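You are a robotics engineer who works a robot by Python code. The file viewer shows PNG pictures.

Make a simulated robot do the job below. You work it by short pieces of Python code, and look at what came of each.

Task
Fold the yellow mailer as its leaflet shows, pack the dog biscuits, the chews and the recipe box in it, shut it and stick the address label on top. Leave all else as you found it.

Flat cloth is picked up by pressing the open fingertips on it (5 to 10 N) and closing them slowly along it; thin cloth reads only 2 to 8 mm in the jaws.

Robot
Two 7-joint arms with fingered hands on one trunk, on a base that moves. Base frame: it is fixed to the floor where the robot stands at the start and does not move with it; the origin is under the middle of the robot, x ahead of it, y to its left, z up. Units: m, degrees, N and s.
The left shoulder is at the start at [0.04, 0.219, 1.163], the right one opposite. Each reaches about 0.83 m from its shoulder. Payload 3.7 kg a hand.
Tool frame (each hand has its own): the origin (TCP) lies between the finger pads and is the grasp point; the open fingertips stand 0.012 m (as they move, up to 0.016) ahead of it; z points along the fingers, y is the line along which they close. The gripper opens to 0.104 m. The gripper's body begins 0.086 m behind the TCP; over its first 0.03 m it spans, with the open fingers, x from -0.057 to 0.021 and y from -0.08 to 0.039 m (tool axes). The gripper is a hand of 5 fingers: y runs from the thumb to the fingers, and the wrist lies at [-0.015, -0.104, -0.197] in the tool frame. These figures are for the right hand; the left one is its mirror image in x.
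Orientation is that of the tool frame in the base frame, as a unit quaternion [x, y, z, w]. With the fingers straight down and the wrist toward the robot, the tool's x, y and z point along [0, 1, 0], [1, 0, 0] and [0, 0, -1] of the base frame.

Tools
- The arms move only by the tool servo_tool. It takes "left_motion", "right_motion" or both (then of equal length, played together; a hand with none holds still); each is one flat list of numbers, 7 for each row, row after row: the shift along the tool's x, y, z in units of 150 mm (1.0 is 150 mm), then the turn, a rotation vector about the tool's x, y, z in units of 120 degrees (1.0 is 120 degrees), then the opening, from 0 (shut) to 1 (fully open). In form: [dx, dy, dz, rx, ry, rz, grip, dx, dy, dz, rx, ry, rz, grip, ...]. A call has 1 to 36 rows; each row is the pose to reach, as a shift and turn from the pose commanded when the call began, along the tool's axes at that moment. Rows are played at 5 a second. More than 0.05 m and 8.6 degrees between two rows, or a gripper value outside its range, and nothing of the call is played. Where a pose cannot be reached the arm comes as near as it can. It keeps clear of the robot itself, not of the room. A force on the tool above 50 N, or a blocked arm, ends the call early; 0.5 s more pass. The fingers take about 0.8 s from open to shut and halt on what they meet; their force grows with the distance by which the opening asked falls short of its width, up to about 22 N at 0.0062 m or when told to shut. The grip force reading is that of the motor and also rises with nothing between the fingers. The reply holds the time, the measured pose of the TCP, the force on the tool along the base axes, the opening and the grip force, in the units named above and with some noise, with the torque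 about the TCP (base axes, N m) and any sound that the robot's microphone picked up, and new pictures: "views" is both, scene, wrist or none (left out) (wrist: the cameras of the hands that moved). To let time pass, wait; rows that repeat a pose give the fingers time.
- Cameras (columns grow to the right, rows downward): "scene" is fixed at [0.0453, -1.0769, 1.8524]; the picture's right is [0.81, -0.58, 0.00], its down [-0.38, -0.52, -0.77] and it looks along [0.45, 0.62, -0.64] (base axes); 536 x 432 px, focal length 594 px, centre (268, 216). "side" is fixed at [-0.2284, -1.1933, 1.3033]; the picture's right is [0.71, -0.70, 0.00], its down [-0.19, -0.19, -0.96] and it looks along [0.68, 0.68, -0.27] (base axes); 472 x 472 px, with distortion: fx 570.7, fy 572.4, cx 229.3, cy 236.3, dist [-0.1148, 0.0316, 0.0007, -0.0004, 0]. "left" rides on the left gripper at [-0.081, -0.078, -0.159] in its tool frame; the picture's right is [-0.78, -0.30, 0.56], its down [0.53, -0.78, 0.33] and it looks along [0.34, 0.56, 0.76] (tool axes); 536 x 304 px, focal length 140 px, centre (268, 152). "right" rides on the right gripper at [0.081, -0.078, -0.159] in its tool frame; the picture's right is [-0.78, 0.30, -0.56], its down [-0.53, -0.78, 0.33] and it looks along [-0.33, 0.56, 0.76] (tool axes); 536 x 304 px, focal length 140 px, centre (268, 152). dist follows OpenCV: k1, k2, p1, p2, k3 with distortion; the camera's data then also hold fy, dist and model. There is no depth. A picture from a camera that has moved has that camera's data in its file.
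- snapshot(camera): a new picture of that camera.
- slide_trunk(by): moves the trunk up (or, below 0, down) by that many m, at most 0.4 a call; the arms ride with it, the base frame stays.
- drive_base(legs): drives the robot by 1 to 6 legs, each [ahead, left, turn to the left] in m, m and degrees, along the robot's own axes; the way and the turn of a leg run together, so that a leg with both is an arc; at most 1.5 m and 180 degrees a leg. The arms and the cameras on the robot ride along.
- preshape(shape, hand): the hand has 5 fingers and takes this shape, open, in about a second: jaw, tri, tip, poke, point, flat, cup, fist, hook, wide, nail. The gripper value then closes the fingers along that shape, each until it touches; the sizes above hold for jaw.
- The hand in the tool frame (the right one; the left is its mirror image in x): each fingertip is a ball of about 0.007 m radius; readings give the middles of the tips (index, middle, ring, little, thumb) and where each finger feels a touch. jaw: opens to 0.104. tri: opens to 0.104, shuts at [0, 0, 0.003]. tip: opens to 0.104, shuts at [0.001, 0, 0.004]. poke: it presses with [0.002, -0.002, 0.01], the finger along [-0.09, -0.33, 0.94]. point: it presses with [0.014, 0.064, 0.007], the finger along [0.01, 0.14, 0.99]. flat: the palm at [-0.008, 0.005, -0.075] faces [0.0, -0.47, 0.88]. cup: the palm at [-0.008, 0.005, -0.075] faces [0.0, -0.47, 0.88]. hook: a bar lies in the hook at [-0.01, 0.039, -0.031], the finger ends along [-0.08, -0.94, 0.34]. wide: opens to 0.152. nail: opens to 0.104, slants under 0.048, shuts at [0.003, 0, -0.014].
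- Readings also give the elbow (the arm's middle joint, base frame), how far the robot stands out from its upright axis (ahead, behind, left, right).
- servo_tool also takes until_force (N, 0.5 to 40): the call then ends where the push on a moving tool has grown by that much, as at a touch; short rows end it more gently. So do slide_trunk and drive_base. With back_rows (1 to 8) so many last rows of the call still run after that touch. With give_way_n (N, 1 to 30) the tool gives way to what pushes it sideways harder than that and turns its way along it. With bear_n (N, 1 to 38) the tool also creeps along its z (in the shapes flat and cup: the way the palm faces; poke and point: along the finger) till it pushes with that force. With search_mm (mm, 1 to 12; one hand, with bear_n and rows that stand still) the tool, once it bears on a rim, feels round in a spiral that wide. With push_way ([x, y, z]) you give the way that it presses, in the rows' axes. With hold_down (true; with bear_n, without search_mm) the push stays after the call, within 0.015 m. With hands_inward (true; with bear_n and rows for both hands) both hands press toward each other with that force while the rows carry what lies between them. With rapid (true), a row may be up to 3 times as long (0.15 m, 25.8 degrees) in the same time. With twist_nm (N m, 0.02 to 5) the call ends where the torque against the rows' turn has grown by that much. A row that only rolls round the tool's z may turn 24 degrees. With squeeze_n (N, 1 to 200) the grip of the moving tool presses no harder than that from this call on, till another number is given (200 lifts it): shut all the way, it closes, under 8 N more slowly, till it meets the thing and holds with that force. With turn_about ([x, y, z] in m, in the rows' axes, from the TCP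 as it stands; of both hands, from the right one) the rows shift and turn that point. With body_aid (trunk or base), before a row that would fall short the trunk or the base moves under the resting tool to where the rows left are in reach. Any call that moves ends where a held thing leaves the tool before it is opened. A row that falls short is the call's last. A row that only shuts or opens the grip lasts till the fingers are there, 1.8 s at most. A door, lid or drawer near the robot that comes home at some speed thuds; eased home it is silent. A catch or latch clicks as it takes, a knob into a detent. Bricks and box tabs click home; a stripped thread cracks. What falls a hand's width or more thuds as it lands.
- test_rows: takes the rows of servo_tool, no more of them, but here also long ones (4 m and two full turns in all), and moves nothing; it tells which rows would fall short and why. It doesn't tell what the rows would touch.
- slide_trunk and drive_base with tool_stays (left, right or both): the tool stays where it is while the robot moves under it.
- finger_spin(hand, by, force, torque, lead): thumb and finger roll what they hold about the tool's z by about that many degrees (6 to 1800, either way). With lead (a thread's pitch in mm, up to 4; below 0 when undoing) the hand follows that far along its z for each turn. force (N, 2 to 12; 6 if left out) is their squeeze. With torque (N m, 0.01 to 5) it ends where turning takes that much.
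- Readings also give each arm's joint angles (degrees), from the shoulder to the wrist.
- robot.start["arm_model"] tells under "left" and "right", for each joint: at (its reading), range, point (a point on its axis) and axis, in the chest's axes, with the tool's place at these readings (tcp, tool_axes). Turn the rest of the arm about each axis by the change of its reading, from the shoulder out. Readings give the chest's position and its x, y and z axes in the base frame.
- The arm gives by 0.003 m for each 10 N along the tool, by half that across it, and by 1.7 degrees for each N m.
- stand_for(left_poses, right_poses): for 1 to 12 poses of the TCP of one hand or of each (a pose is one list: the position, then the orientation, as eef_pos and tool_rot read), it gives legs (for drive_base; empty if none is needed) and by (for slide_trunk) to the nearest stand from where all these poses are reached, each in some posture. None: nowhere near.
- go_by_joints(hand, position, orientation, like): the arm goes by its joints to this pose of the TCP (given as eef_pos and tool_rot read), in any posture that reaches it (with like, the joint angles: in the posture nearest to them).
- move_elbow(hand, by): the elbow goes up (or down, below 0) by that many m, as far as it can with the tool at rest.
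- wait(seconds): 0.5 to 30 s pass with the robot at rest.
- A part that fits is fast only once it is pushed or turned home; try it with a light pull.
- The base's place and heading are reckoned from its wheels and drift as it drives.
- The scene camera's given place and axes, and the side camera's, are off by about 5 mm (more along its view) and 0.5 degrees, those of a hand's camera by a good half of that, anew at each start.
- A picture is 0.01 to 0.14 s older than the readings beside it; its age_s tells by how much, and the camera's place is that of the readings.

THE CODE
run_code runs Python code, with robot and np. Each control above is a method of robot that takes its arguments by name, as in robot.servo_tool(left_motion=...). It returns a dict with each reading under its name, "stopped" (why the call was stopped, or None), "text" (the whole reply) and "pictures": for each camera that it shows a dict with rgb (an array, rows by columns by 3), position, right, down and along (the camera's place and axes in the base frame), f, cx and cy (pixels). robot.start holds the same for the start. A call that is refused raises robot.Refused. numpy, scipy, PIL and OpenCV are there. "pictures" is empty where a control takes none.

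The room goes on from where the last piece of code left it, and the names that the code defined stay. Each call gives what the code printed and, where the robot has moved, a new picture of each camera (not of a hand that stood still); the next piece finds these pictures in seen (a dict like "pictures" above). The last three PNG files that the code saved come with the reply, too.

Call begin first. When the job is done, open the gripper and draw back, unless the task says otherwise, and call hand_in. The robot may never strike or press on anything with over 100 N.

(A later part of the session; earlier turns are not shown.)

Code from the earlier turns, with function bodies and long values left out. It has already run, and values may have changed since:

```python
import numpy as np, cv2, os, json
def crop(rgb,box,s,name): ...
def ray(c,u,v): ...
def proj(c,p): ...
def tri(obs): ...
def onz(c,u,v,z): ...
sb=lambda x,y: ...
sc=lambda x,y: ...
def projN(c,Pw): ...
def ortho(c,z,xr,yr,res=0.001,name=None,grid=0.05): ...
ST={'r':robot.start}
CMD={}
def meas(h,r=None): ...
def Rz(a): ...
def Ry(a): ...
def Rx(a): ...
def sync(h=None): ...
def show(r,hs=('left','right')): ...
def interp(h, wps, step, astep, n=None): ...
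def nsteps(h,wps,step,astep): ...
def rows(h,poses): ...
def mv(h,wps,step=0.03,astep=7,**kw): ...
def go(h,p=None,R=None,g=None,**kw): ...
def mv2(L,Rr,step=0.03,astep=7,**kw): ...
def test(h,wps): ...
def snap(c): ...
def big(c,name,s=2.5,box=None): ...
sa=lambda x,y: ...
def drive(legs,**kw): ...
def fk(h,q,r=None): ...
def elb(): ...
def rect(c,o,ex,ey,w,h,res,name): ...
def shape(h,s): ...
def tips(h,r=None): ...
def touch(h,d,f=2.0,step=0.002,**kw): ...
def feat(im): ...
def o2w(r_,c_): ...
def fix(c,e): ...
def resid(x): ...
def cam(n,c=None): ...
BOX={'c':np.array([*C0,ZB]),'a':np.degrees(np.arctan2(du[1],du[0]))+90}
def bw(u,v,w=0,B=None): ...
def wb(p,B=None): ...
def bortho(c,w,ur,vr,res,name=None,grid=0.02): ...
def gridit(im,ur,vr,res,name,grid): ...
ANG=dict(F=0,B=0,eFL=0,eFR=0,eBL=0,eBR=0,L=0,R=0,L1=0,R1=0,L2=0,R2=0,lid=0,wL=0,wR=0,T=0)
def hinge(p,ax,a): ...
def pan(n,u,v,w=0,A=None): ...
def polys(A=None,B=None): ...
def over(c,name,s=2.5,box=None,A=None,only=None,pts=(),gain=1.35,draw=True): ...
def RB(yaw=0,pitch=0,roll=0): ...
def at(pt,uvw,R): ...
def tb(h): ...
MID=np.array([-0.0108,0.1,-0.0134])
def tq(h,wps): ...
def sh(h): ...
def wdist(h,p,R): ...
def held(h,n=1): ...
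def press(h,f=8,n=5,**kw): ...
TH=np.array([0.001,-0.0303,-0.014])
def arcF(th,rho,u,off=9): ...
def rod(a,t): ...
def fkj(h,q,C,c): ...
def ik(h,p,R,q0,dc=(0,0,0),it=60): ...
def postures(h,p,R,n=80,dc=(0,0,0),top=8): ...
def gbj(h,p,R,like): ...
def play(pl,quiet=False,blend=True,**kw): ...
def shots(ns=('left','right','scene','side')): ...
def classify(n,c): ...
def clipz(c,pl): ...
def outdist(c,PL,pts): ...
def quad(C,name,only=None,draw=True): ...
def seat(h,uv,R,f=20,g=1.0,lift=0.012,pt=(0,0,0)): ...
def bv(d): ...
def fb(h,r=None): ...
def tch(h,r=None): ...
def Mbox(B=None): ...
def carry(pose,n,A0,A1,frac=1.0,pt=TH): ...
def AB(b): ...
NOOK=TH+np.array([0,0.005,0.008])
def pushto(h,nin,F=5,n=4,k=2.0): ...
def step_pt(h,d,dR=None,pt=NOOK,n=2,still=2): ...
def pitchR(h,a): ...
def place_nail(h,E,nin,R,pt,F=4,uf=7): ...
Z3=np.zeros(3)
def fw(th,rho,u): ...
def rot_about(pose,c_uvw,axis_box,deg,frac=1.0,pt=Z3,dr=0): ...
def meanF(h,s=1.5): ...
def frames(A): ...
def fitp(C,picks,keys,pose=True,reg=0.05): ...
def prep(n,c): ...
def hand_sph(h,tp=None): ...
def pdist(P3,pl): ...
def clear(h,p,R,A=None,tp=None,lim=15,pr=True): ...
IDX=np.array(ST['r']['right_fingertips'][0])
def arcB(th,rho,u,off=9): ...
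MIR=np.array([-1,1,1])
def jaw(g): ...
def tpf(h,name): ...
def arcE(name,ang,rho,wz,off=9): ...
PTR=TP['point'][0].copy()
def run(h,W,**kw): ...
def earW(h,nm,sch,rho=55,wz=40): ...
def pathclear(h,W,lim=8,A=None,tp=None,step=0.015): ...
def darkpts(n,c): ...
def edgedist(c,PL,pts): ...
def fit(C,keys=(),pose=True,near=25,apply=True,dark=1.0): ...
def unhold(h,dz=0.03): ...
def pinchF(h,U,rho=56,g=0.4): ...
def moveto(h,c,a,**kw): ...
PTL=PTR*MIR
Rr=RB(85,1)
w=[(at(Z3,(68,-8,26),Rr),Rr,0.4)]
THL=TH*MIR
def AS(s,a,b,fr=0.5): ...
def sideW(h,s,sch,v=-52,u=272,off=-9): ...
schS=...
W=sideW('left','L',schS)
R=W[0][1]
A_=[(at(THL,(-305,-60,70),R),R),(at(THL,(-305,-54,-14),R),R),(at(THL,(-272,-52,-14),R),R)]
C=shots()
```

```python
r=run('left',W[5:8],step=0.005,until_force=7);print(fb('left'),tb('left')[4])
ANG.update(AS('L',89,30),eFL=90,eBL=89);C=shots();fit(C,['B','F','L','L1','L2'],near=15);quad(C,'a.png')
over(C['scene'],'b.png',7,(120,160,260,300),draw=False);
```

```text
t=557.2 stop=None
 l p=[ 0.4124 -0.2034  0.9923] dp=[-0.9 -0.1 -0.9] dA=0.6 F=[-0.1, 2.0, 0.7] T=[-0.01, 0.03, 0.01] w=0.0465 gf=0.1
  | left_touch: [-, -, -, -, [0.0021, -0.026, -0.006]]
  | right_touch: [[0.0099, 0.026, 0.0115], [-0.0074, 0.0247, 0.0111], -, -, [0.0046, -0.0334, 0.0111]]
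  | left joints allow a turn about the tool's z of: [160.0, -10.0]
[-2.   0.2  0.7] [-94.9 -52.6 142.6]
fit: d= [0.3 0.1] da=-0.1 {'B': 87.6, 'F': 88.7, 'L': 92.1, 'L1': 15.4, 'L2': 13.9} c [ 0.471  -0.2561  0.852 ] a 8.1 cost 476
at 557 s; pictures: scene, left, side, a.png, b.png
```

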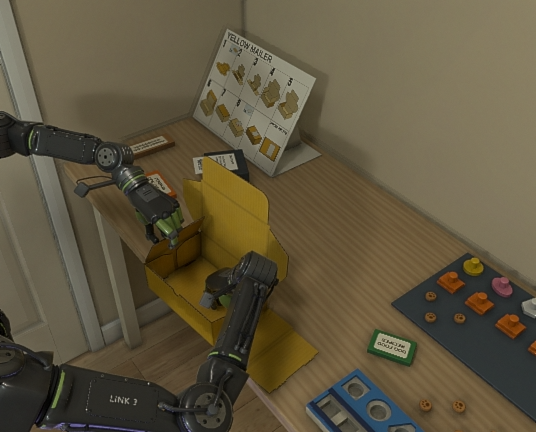

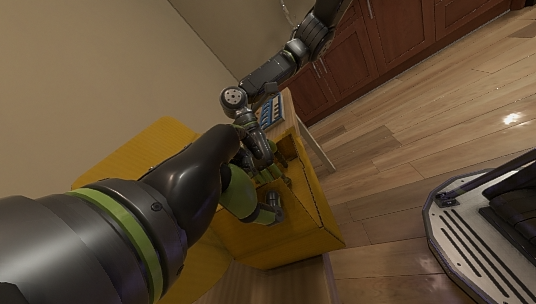

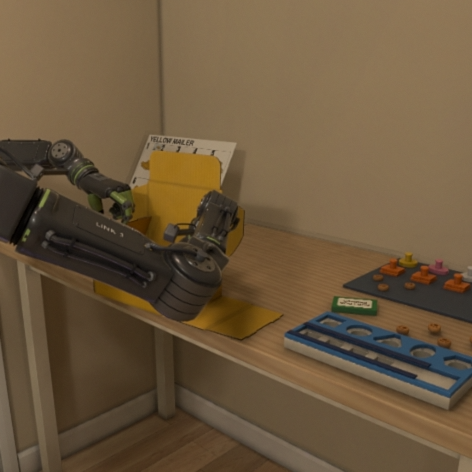

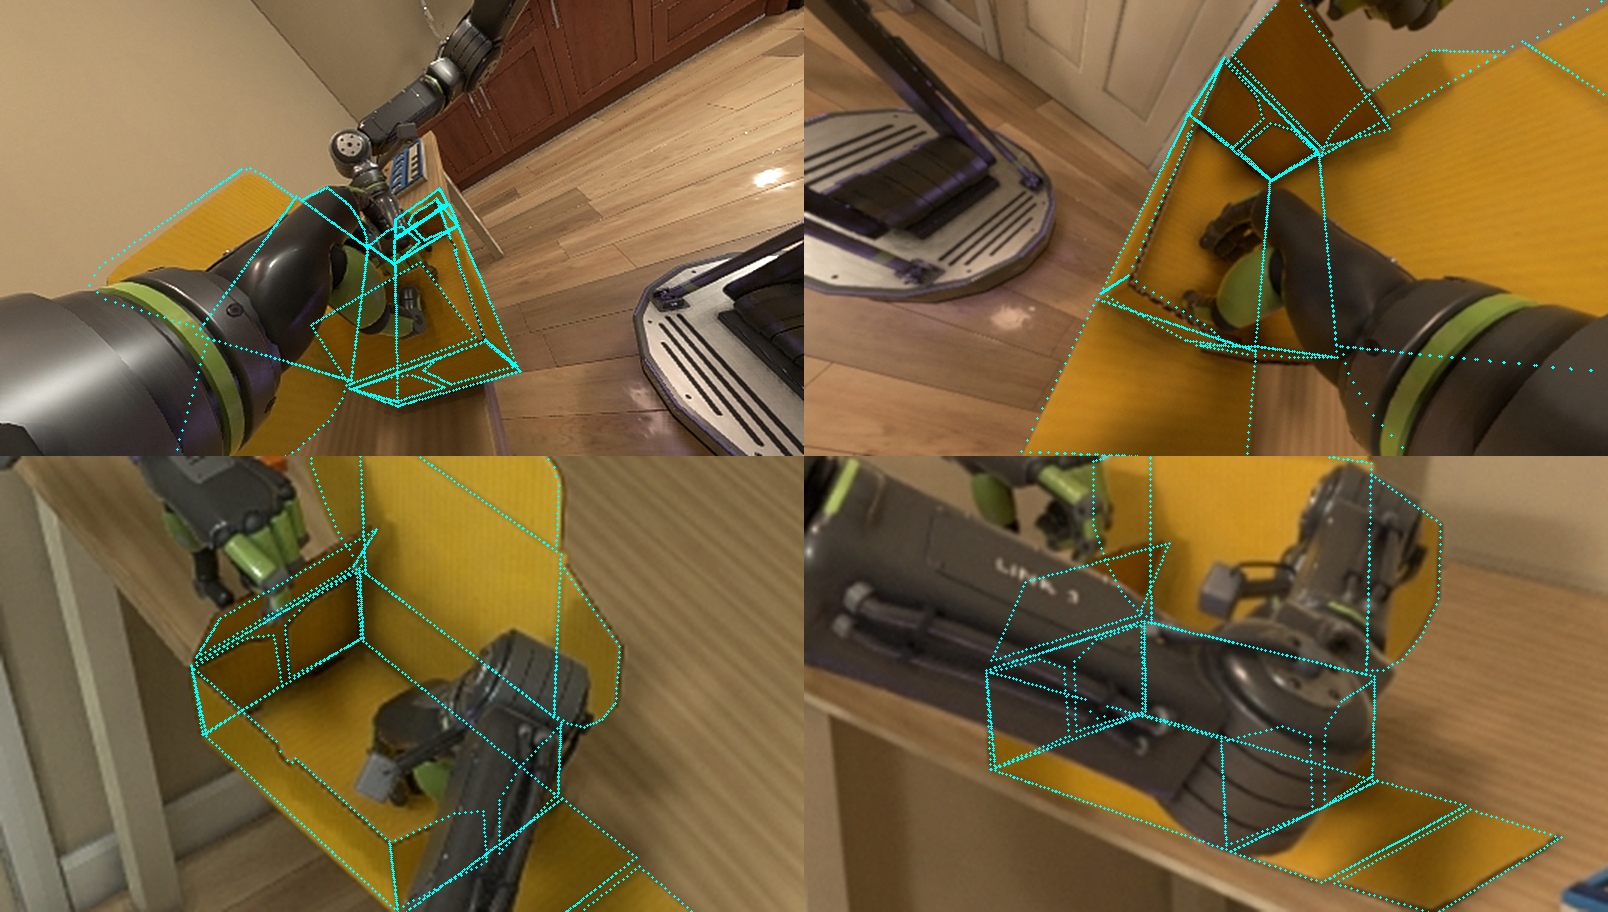

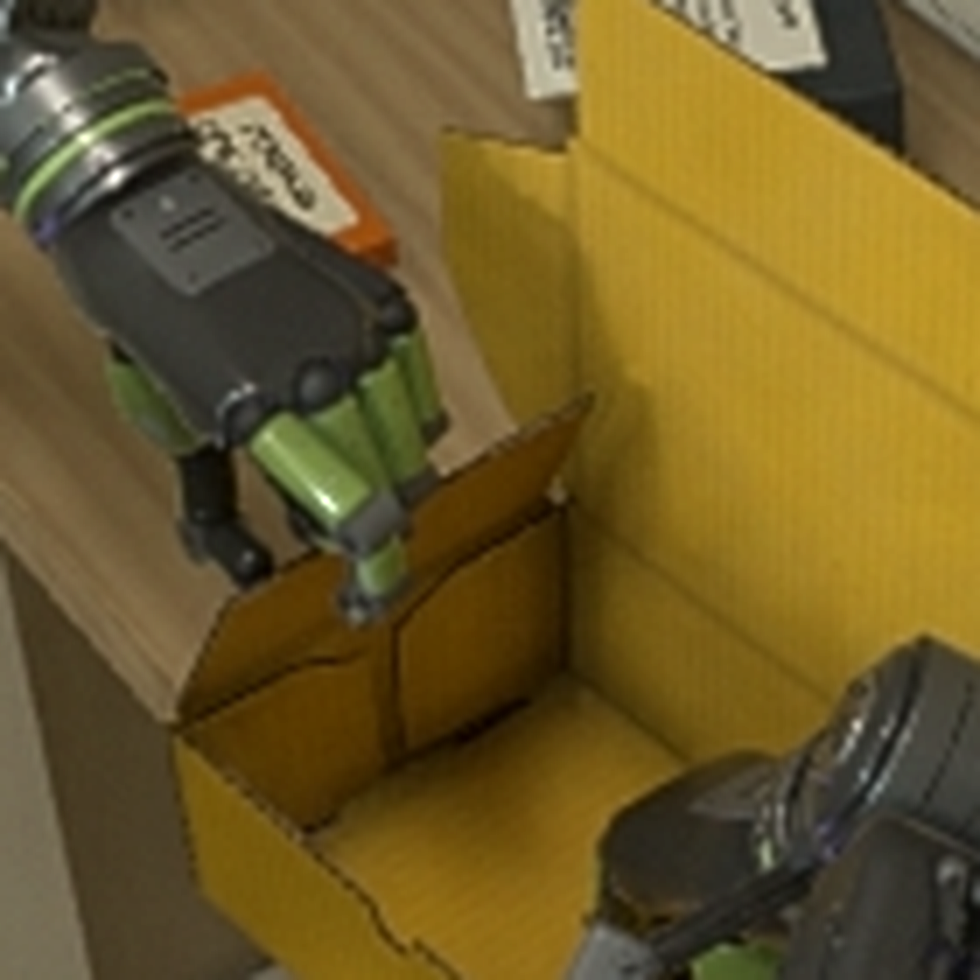

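```python
import inspect
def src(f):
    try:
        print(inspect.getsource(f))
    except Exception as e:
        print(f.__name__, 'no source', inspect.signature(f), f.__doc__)
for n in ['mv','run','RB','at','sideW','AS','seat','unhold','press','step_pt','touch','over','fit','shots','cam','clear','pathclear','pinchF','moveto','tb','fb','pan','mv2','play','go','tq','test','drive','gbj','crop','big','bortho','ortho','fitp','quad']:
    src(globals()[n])
print(BOX,ANG)
print(schS)
print(len(W))
```

```text
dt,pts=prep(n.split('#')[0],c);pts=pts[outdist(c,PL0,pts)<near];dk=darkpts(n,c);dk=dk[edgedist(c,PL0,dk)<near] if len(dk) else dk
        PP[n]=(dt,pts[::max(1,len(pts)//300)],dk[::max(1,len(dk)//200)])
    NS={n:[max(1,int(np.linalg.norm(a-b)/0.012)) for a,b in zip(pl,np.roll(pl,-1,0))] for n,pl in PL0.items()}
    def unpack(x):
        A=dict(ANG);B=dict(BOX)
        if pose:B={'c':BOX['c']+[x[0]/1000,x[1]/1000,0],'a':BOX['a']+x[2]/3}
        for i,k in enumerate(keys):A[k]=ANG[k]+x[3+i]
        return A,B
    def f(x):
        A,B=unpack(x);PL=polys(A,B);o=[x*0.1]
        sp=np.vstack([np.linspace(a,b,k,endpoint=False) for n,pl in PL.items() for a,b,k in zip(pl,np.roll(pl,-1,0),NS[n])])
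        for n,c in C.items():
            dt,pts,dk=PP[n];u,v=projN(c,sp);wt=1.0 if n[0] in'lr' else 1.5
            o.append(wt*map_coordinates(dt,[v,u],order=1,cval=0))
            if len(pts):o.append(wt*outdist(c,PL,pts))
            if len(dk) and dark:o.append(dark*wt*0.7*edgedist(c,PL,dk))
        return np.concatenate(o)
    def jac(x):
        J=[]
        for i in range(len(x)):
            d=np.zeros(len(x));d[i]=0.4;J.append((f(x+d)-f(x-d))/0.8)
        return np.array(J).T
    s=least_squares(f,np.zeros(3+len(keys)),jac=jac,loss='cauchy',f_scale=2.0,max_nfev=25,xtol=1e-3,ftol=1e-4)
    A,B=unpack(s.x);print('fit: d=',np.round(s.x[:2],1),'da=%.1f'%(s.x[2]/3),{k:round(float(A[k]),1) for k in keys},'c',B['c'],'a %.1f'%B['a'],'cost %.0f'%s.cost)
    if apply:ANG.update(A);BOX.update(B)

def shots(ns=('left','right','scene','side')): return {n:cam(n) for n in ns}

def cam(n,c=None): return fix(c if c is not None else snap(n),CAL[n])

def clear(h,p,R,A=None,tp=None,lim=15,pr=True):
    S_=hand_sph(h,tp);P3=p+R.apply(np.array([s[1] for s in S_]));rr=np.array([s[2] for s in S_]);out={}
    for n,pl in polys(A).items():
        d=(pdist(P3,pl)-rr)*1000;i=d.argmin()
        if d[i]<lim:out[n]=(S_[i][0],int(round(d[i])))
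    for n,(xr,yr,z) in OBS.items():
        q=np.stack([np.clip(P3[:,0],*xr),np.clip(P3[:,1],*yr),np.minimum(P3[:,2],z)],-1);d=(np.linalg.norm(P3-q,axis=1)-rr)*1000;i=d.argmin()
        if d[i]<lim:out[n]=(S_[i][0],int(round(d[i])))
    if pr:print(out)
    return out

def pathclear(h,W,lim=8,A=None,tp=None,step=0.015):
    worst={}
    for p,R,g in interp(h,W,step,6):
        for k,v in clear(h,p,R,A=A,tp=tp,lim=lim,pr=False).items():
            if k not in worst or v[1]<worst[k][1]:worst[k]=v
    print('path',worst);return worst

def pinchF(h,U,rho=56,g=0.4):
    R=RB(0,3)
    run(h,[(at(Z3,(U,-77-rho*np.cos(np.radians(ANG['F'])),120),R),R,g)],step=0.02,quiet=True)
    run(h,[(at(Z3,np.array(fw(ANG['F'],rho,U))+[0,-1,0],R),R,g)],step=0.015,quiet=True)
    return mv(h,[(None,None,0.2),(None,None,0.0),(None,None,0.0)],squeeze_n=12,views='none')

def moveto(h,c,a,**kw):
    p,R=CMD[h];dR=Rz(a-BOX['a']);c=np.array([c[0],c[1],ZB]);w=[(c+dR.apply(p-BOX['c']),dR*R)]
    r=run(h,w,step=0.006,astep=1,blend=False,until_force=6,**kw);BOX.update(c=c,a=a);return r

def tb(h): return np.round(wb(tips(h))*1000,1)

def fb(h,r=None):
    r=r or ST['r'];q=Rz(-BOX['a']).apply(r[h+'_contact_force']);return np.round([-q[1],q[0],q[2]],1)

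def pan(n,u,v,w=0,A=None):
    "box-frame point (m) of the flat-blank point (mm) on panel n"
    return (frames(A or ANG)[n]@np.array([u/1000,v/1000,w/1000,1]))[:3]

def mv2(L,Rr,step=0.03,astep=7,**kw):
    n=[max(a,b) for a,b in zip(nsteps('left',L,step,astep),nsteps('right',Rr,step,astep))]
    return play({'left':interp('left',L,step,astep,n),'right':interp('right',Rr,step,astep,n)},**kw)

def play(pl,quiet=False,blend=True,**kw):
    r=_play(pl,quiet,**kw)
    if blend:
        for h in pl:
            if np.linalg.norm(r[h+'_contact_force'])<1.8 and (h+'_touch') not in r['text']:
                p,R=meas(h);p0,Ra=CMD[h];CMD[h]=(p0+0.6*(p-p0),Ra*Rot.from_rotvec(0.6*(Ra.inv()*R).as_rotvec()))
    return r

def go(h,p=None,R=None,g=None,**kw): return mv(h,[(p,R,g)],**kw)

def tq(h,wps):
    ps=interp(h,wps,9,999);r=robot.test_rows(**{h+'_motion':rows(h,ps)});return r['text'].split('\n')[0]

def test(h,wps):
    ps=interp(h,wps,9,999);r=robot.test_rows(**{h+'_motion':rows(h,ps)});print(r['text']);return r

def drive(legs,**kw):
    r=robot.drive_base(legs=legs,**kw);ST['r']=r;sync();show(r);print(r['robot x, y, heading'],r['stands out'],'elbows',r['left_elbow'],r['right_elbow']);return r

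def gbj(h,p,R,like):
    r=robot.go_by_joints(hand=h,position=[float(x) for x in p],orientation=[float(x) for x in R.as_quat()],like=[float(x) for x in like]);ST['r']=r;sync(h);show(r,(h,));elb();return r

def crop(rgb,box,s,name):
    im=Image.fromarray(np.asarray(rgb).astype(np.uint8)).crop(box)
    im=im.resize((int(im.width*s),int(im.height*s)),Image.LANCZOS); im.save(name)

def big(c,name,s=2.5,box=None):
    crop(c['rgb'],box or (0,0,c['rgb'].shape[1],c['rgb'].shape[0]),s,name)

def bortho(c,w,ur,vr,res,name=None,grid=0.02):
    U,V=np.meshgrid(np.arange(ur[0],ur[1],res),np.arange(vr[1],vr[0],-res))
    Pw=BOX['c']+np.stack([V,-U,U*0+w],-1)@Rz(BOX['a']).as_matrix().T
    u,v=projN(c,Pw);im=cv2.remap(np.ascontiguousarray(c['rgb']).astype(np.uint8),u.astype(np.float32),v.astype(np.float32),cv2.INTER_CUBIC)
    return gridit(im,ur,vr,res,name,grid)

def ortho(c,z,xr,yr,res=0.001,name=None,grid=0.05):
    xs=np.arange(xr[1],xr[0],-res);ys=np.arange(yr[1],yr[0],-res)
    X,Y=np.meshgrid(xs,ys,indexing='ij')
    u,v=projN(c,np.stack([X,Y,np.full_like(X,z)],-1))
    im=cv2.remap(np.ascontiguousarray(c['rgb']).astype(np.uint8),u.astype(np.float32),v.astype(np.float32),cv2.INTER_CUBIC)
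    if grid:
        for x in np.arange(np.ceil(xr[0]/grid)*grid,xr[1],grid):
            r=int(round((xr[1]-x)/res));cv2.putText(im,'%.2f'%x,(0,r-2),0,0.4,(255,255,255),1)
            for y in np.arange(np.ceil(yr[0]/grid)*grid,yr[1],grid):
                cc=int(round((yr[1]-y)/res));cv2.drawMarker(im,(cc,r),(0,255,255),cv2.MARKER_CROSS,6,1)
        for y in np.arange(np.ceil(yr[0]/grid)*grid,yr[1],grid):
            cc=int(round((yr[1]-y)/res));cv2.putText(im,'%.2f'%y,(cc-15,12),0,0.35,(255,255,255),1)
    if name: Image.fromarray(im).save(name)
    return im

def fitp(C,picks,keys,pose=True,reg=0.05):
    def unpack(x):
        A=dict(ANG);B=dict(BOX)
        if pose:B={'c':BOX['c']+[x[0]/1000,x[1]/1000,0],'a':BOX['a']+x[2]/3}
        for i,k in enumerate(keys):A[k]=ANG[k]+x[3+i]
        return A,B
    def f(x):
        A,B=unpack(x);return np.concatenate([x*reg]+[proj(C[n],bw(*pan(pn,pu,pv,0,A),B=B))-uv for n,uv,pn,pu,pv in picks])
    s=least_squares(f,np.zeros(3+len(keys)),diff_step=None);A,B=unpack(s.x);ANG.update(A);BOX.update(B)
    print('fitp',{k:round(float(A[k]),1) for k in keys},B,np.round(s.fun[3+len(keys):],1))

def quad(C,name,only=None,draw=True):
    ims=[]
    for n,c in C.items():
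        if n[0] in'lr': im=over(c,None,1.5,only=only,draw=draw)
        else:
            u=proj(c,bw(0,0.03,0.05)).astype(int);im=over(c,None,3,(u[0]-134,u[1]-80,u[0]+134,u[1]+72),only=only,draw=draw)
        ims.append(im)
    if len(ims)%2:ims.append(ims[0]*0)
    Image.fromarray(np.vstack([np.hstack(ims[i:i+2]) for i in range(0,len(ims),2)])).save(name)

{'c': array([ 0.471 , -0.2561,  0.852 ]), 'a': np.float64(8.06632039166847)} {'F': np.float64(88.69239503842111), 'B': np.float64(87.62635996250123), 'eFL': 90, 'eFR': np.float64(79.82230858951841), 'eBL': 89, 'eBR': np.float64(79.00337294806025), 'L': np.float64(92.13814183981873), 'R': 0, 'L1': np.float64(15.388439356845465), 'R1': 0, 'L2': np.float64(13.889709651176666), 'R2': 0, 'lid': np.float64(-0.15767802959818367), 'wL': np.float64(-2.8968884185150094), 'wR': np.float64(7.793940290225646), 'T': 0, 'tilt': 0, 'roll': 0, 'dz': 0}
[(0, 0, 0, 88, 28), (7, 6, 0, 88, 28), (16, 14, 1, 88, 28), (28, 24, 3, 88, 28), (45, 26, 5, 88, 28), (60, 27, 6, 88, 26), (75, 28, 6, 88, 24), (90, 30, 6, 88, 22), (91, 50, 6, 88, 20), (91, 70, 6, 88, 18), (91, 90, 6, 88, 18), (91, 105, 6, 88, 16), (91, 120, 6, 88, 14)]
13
at 557 s; pictures: none, as the robot has not moved
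```

```python
C=shots();quad(C,'q.png',draw=False);quad(C,'q2.png')
print(tb('left'),tb('right'),fb('left'),fb('right'))
print(TH,THL,NOOK,PTR,PTL,MID,IDX,MIR,Z3)
```

```text
[[-38.  -51.3 164.7]
 [-81.5 -42.1 182.1]
 [-88.1 -27.5 188.9]
 [-91.8 -14.6 195.7]
 [-94.7 -53.1 142.6]] [[ 39.6 -11.3   9.8]
 [ 40.3   5.4  10.5]
 [ 41.3  21.6  12.3]
 [ 40.8  37.4  25. ]
 [ 95.1 -11.8   9.8]] [-2.   0.2  0.7] [ 3.3 -1.8 23.9]
[ 0.001  -0.0303 -0.014 ] [-0.001  -0.0303 -0.014 ] [ 0.001  -0.0253 -0.006 ] [ 0.0141  0.0682 -0.002 ] [-0.0141  0.0682 -0.002 ] [-0.0108  0.1    -0.0134] [ 0.0109  0.095  -0.0222] [-1  1  1] [0. 0. 0.]
at 557 s; pictures: q.png, q2.png
```

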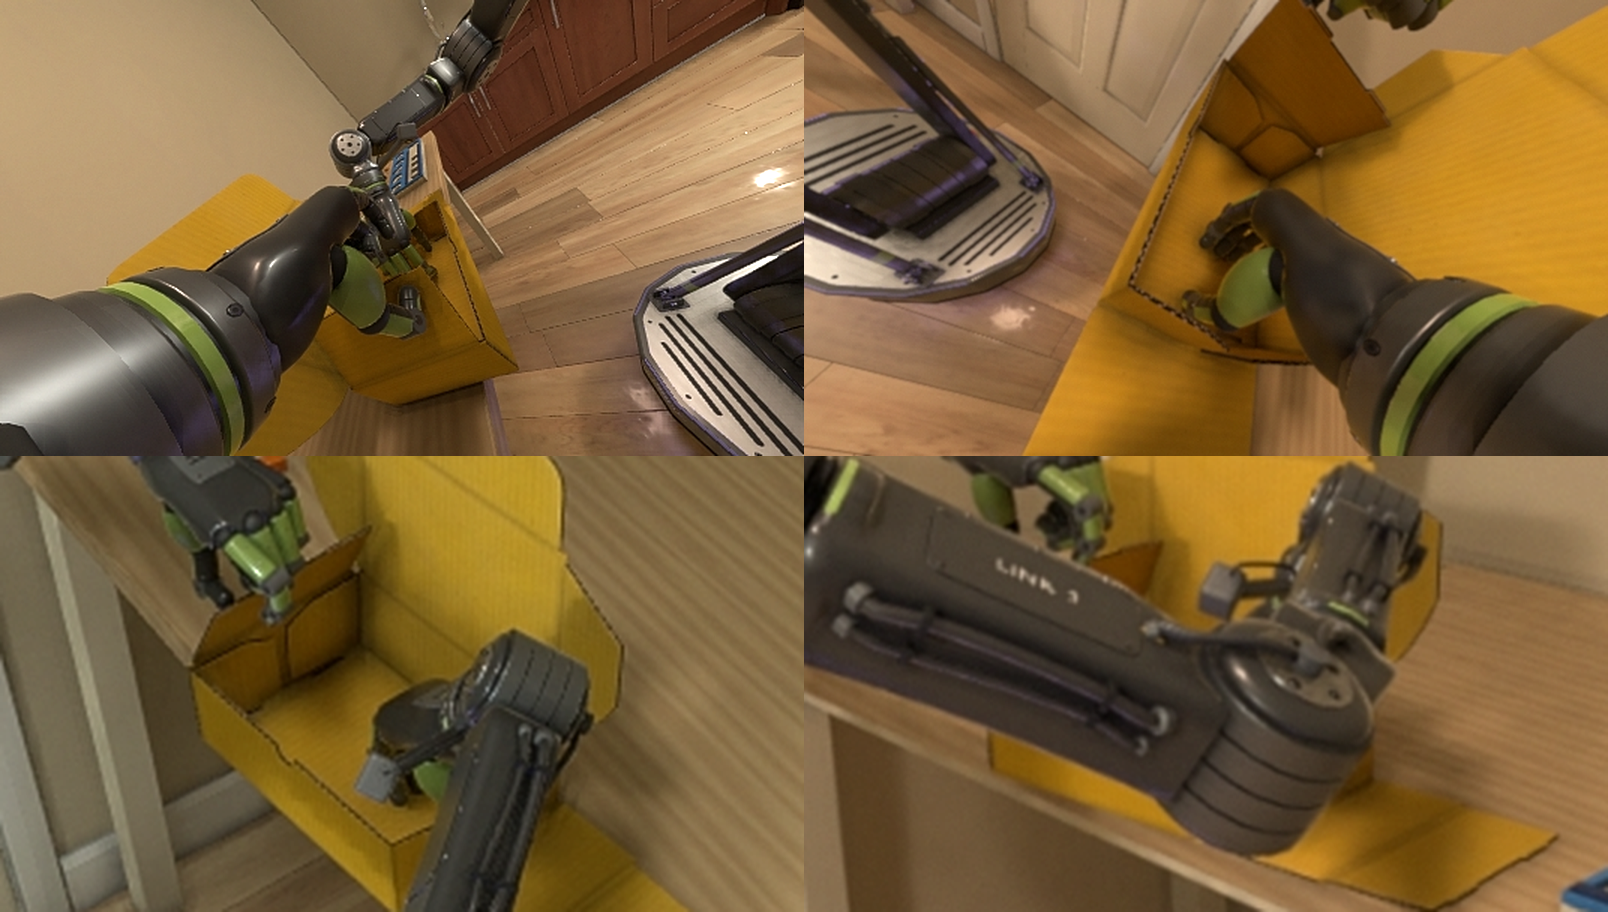

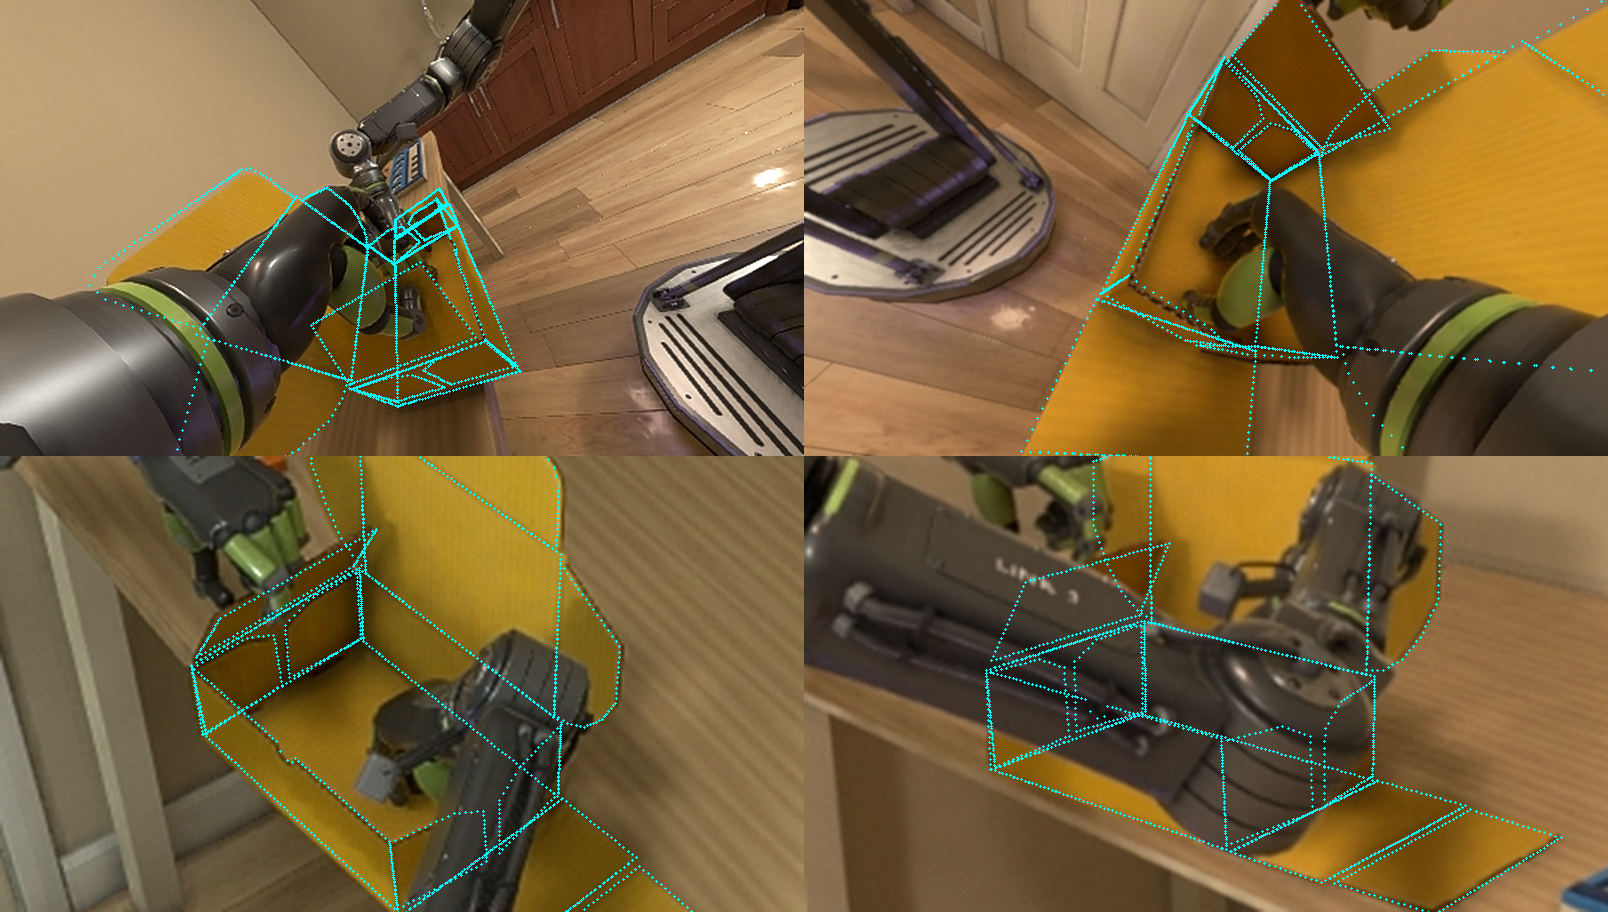

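```python
print(clear('left',*W[10],A=AS('L',91,90),lim=10))
for i in (8,9,10):
    r=run('left',[W[i]],step=0.008,until_force=8,quiet=True,blend=False);print(i,r['stopped'],tb('left')[4],fb('left'),fb('right'),tch('left'))
ANG.update(AS('L',91,90))
C=shots();quad(C,'q.png',draw=False);quad(C,'q2.png',only=['L','L1','L2','F','B'])
```

```text
{'L2': ('t4', 3)}
{'L2': ('t4', 3)}
8 None [-72.1 -52.2 130.4] [-0.5 -0.2  1.4] [ 2.4 -1.8 23. ]  [-, -, -, -, [0.0026, -0.0271, -0.0064]]
9 None [-57.7 -51.8 110.8] [-0.9  0.1  1.9] [ 2.3 -0.7 22.9]  [-, -, -, -, [0.003, -0.0255, -0.0063]]
10 None [-50.  -52.7  89.1] [-0.6 -0.7  2.2] [ 3.3 -1.8 23.1]  [-, -, -, -, [0.003, -0.0362, -0.0072]]
at 562 s; pictures: scene, left, side, q.png, q2.png
```

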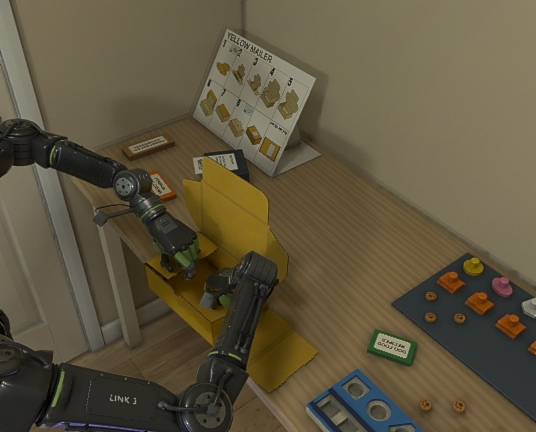

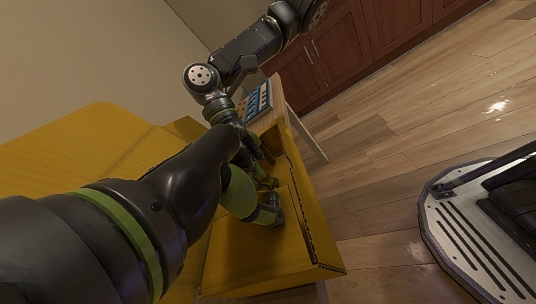

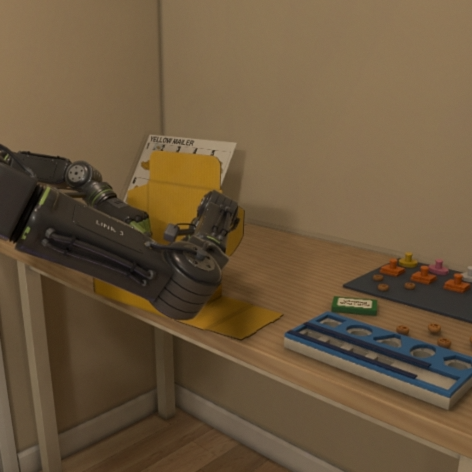

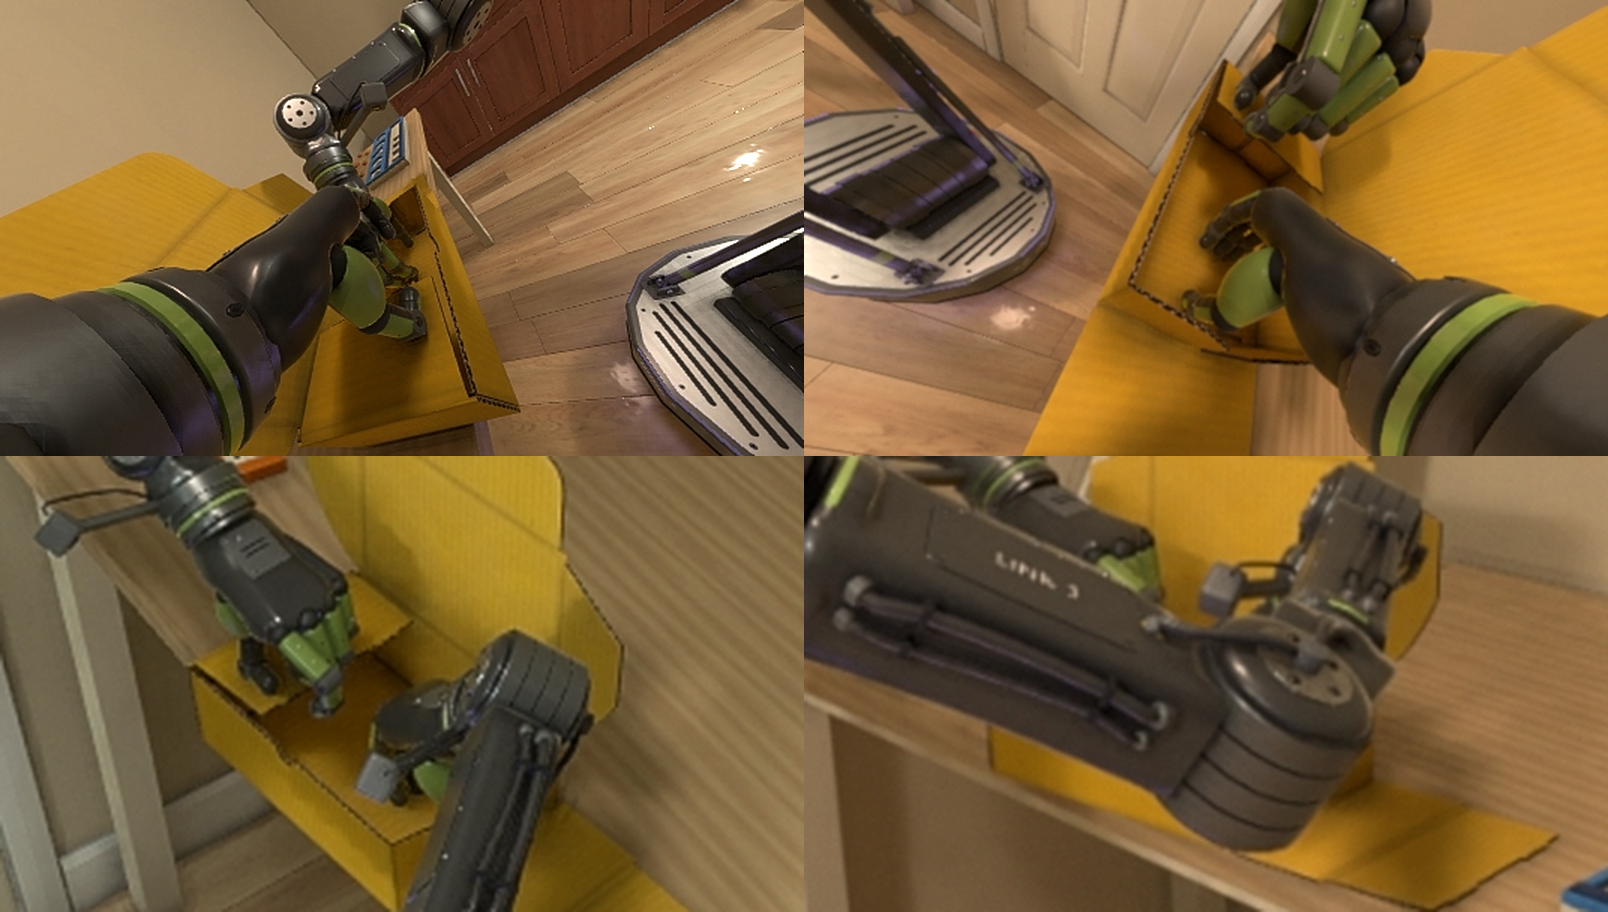

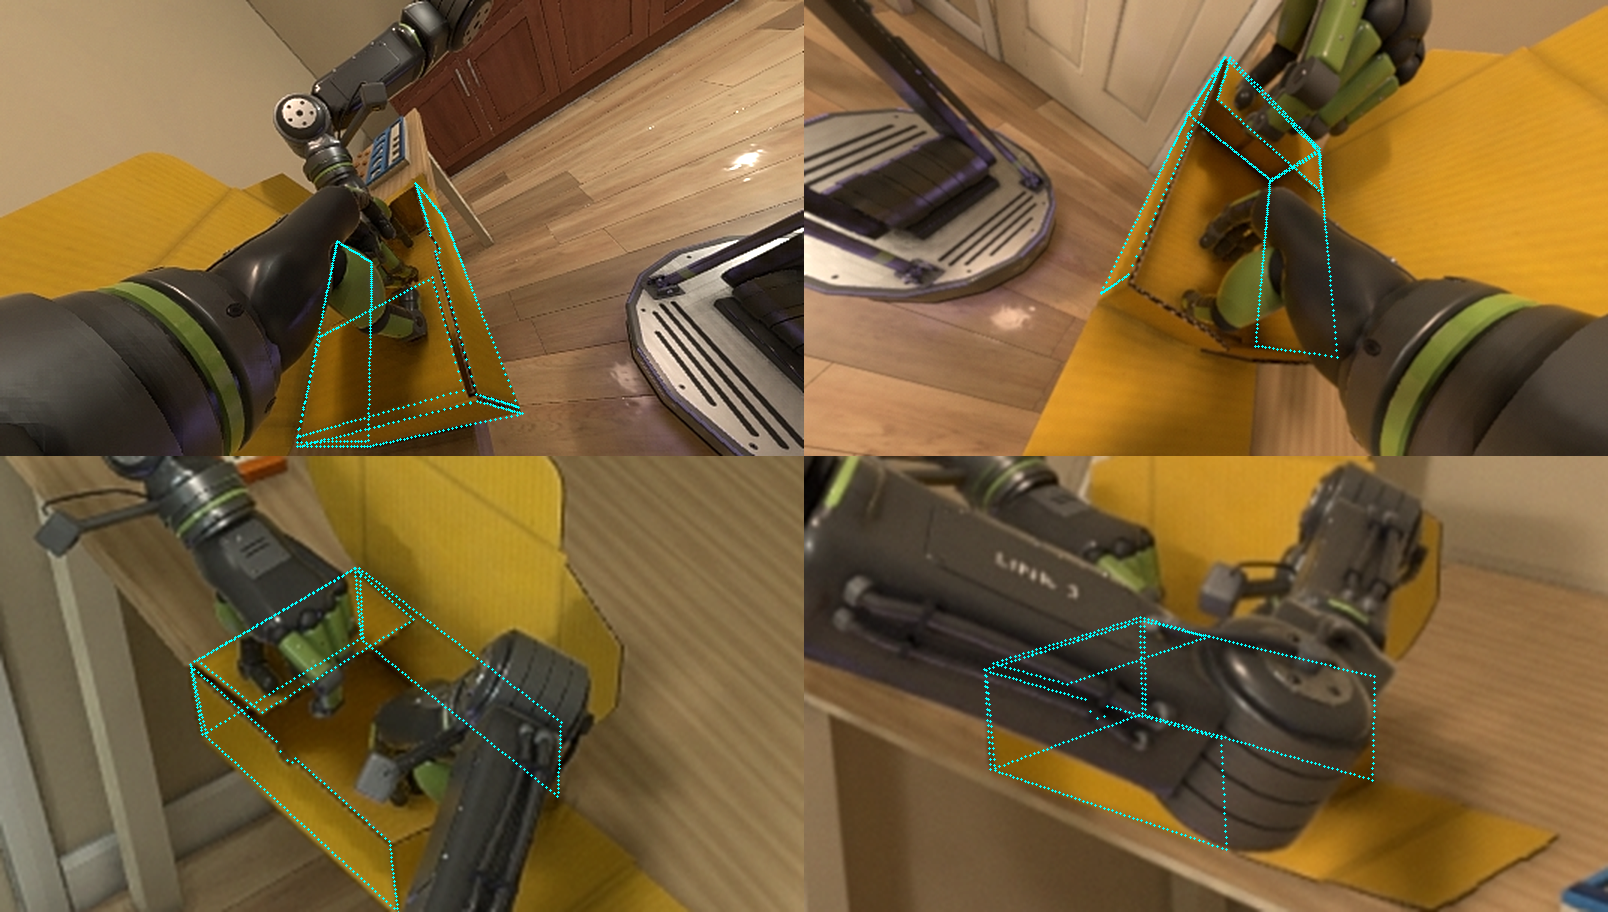

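```python
for i in (11,12):
    print(clear('left',*W[i],A=AS('L',91,schS[i][1]),lim=10,pr=False))
    r=run('left',[W[i]],step=0.006,until_force=8,quiet=True,blend=False);print(i,r['stopped'],tb('left')[4],fb('left'),fb('right'),tch('left'))
ANG.update(AS('L',91,120))
C=shots();quad(C,'q.png',draw=False);quad(C,'q2.png',only=['L','L1','L2','F','B'])
print(tb('left'))
```

```text
{'L2': ('t4', 1)}
11 None [-49.6 -52.2  72.7] [ 0.6 -0.3  3.3] [ 2.2 -1.5 23.6]  [-, -, -, -, [0.002, -0.0571, -0.0155]]
{'L2': ('t4', 1)}
12 None [-53.  -52.   58.2] [1.6 1.5 2.2] [ 2.1 -1.6 24.2]  [-, -, -, -, [0.0008, -0.0583, -0.0169]]
[[  6.6 -50.6  71.8]
 [-33.9 -41.4  95.5]
 [-39.4 -26.8 103.1]
 [-42.  -13.9 110.3]
 [-53.  -52.   58.2]]
at 564 s; pictures: scene, left, side, q.png, q2.png
```

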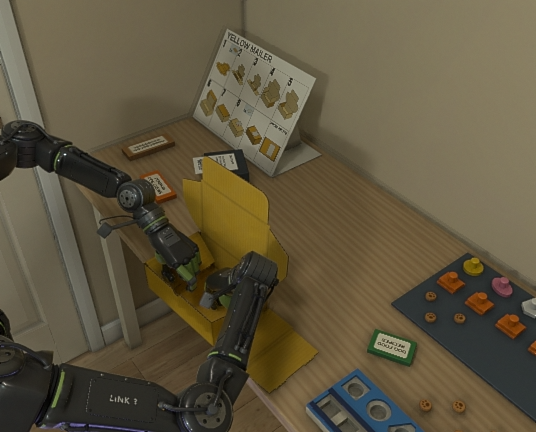

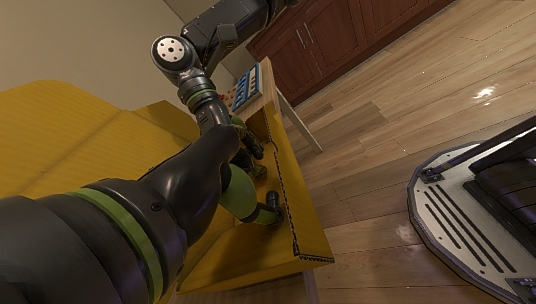

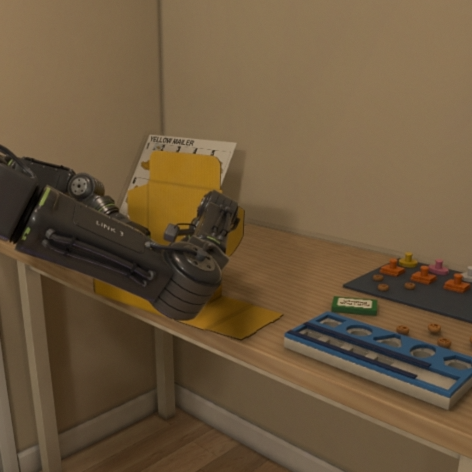

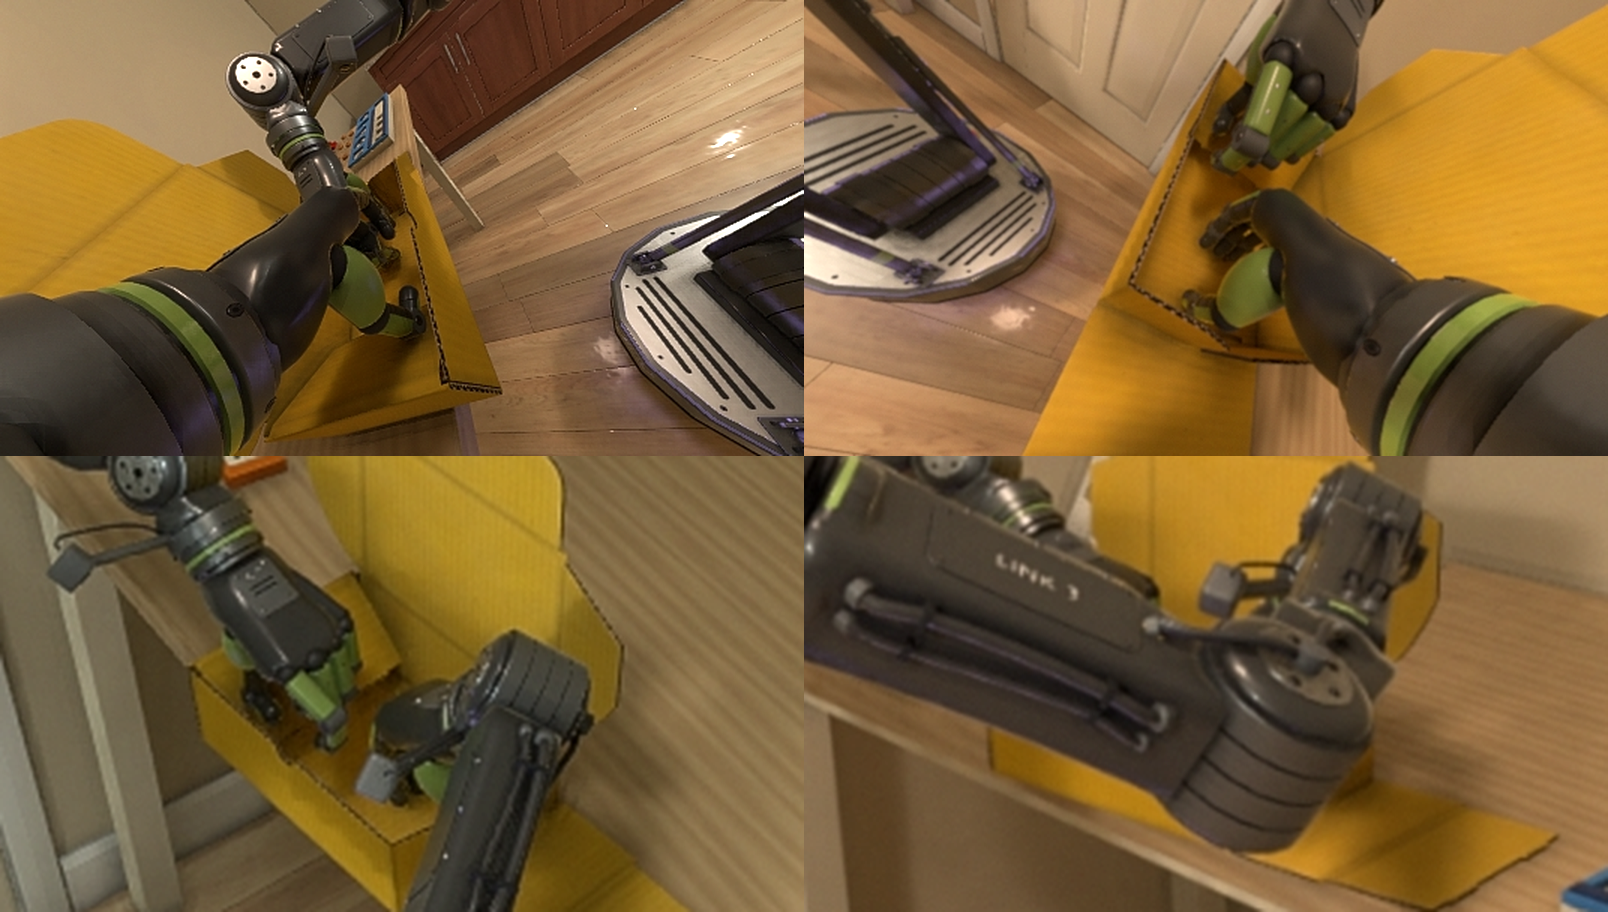

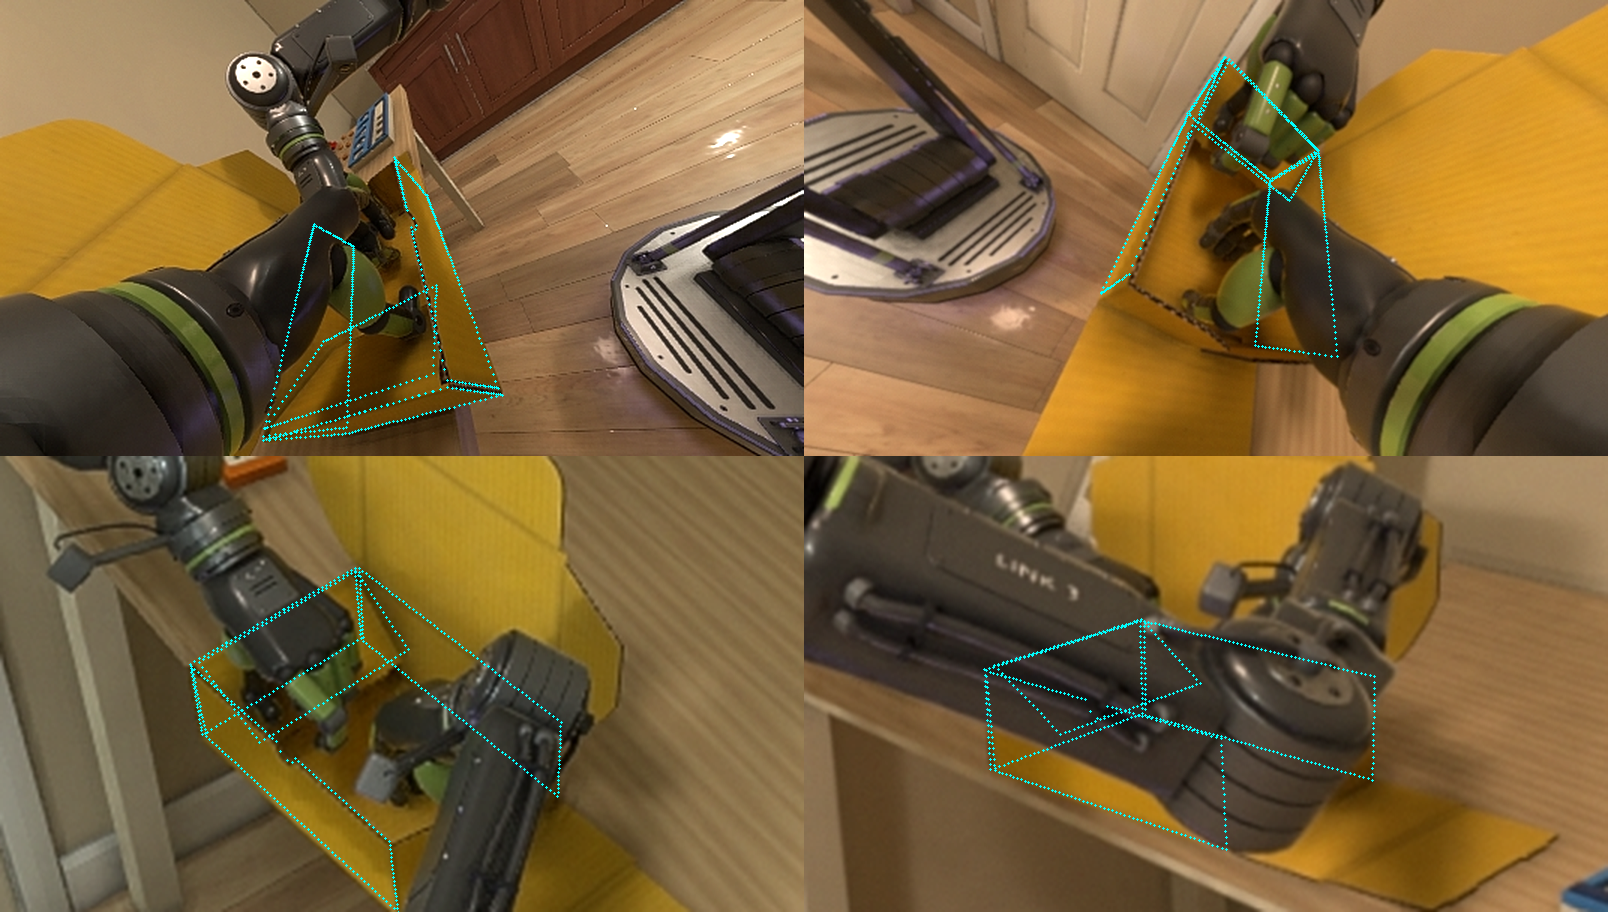

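```python
robot.wait(seconds=2)
for i in (11,10,9):
    r=run('left',[W[i]],step=0.008,until_force=8,quiet=True,blend=False);print(i,r['stopped'],tb('left')[4],fb('left'),tch('left'))
R=CMD['left'][1]
r=run('left',[(at(THL,(-80,-52,150),R),R),(at(THL,(-110,-45,185),R),R)],step=0.01,until_force=8,quiet=True);print(r['stopped'],tb('left')[4],fb('left'),tch('left'))
ANG.update(AS('L',70,80))
C=shots();fit(C,['L','L1','L2','F','B','lid'],near=12);quad(C,'q.png',draw=False);quad(C,'q2.png',only=['L','L1','L2','F','B'])
```

```text
11 None [-49.8 -53.1  72.6] [-0.1  1.1  1.5]  [-, -, -, -, [0.0017, -0.0572, -0.0136]]
10 None [-50.8 -54.9  90.1] [ 0.1  0.5 -0.2] -
9 None [-58.2 -54.8 111.7] [ 0.9 -0.1  0.8] -
None [-111.1  -47.1  182.9] [0.6 0.  0.7] -
fit: d= [0.6 1.2] da=-0.4 {'L': 70.0, 'L1': 82.3, 'L2': 3.7, 'F': 88.2, 'B': 89.4, 'lid': -2.5} c [ 0.4716 -0.2549  0.852 ] a 7.7 cost 431
at 575 s; pictures: scene, left, side, q.png, q2.png
```

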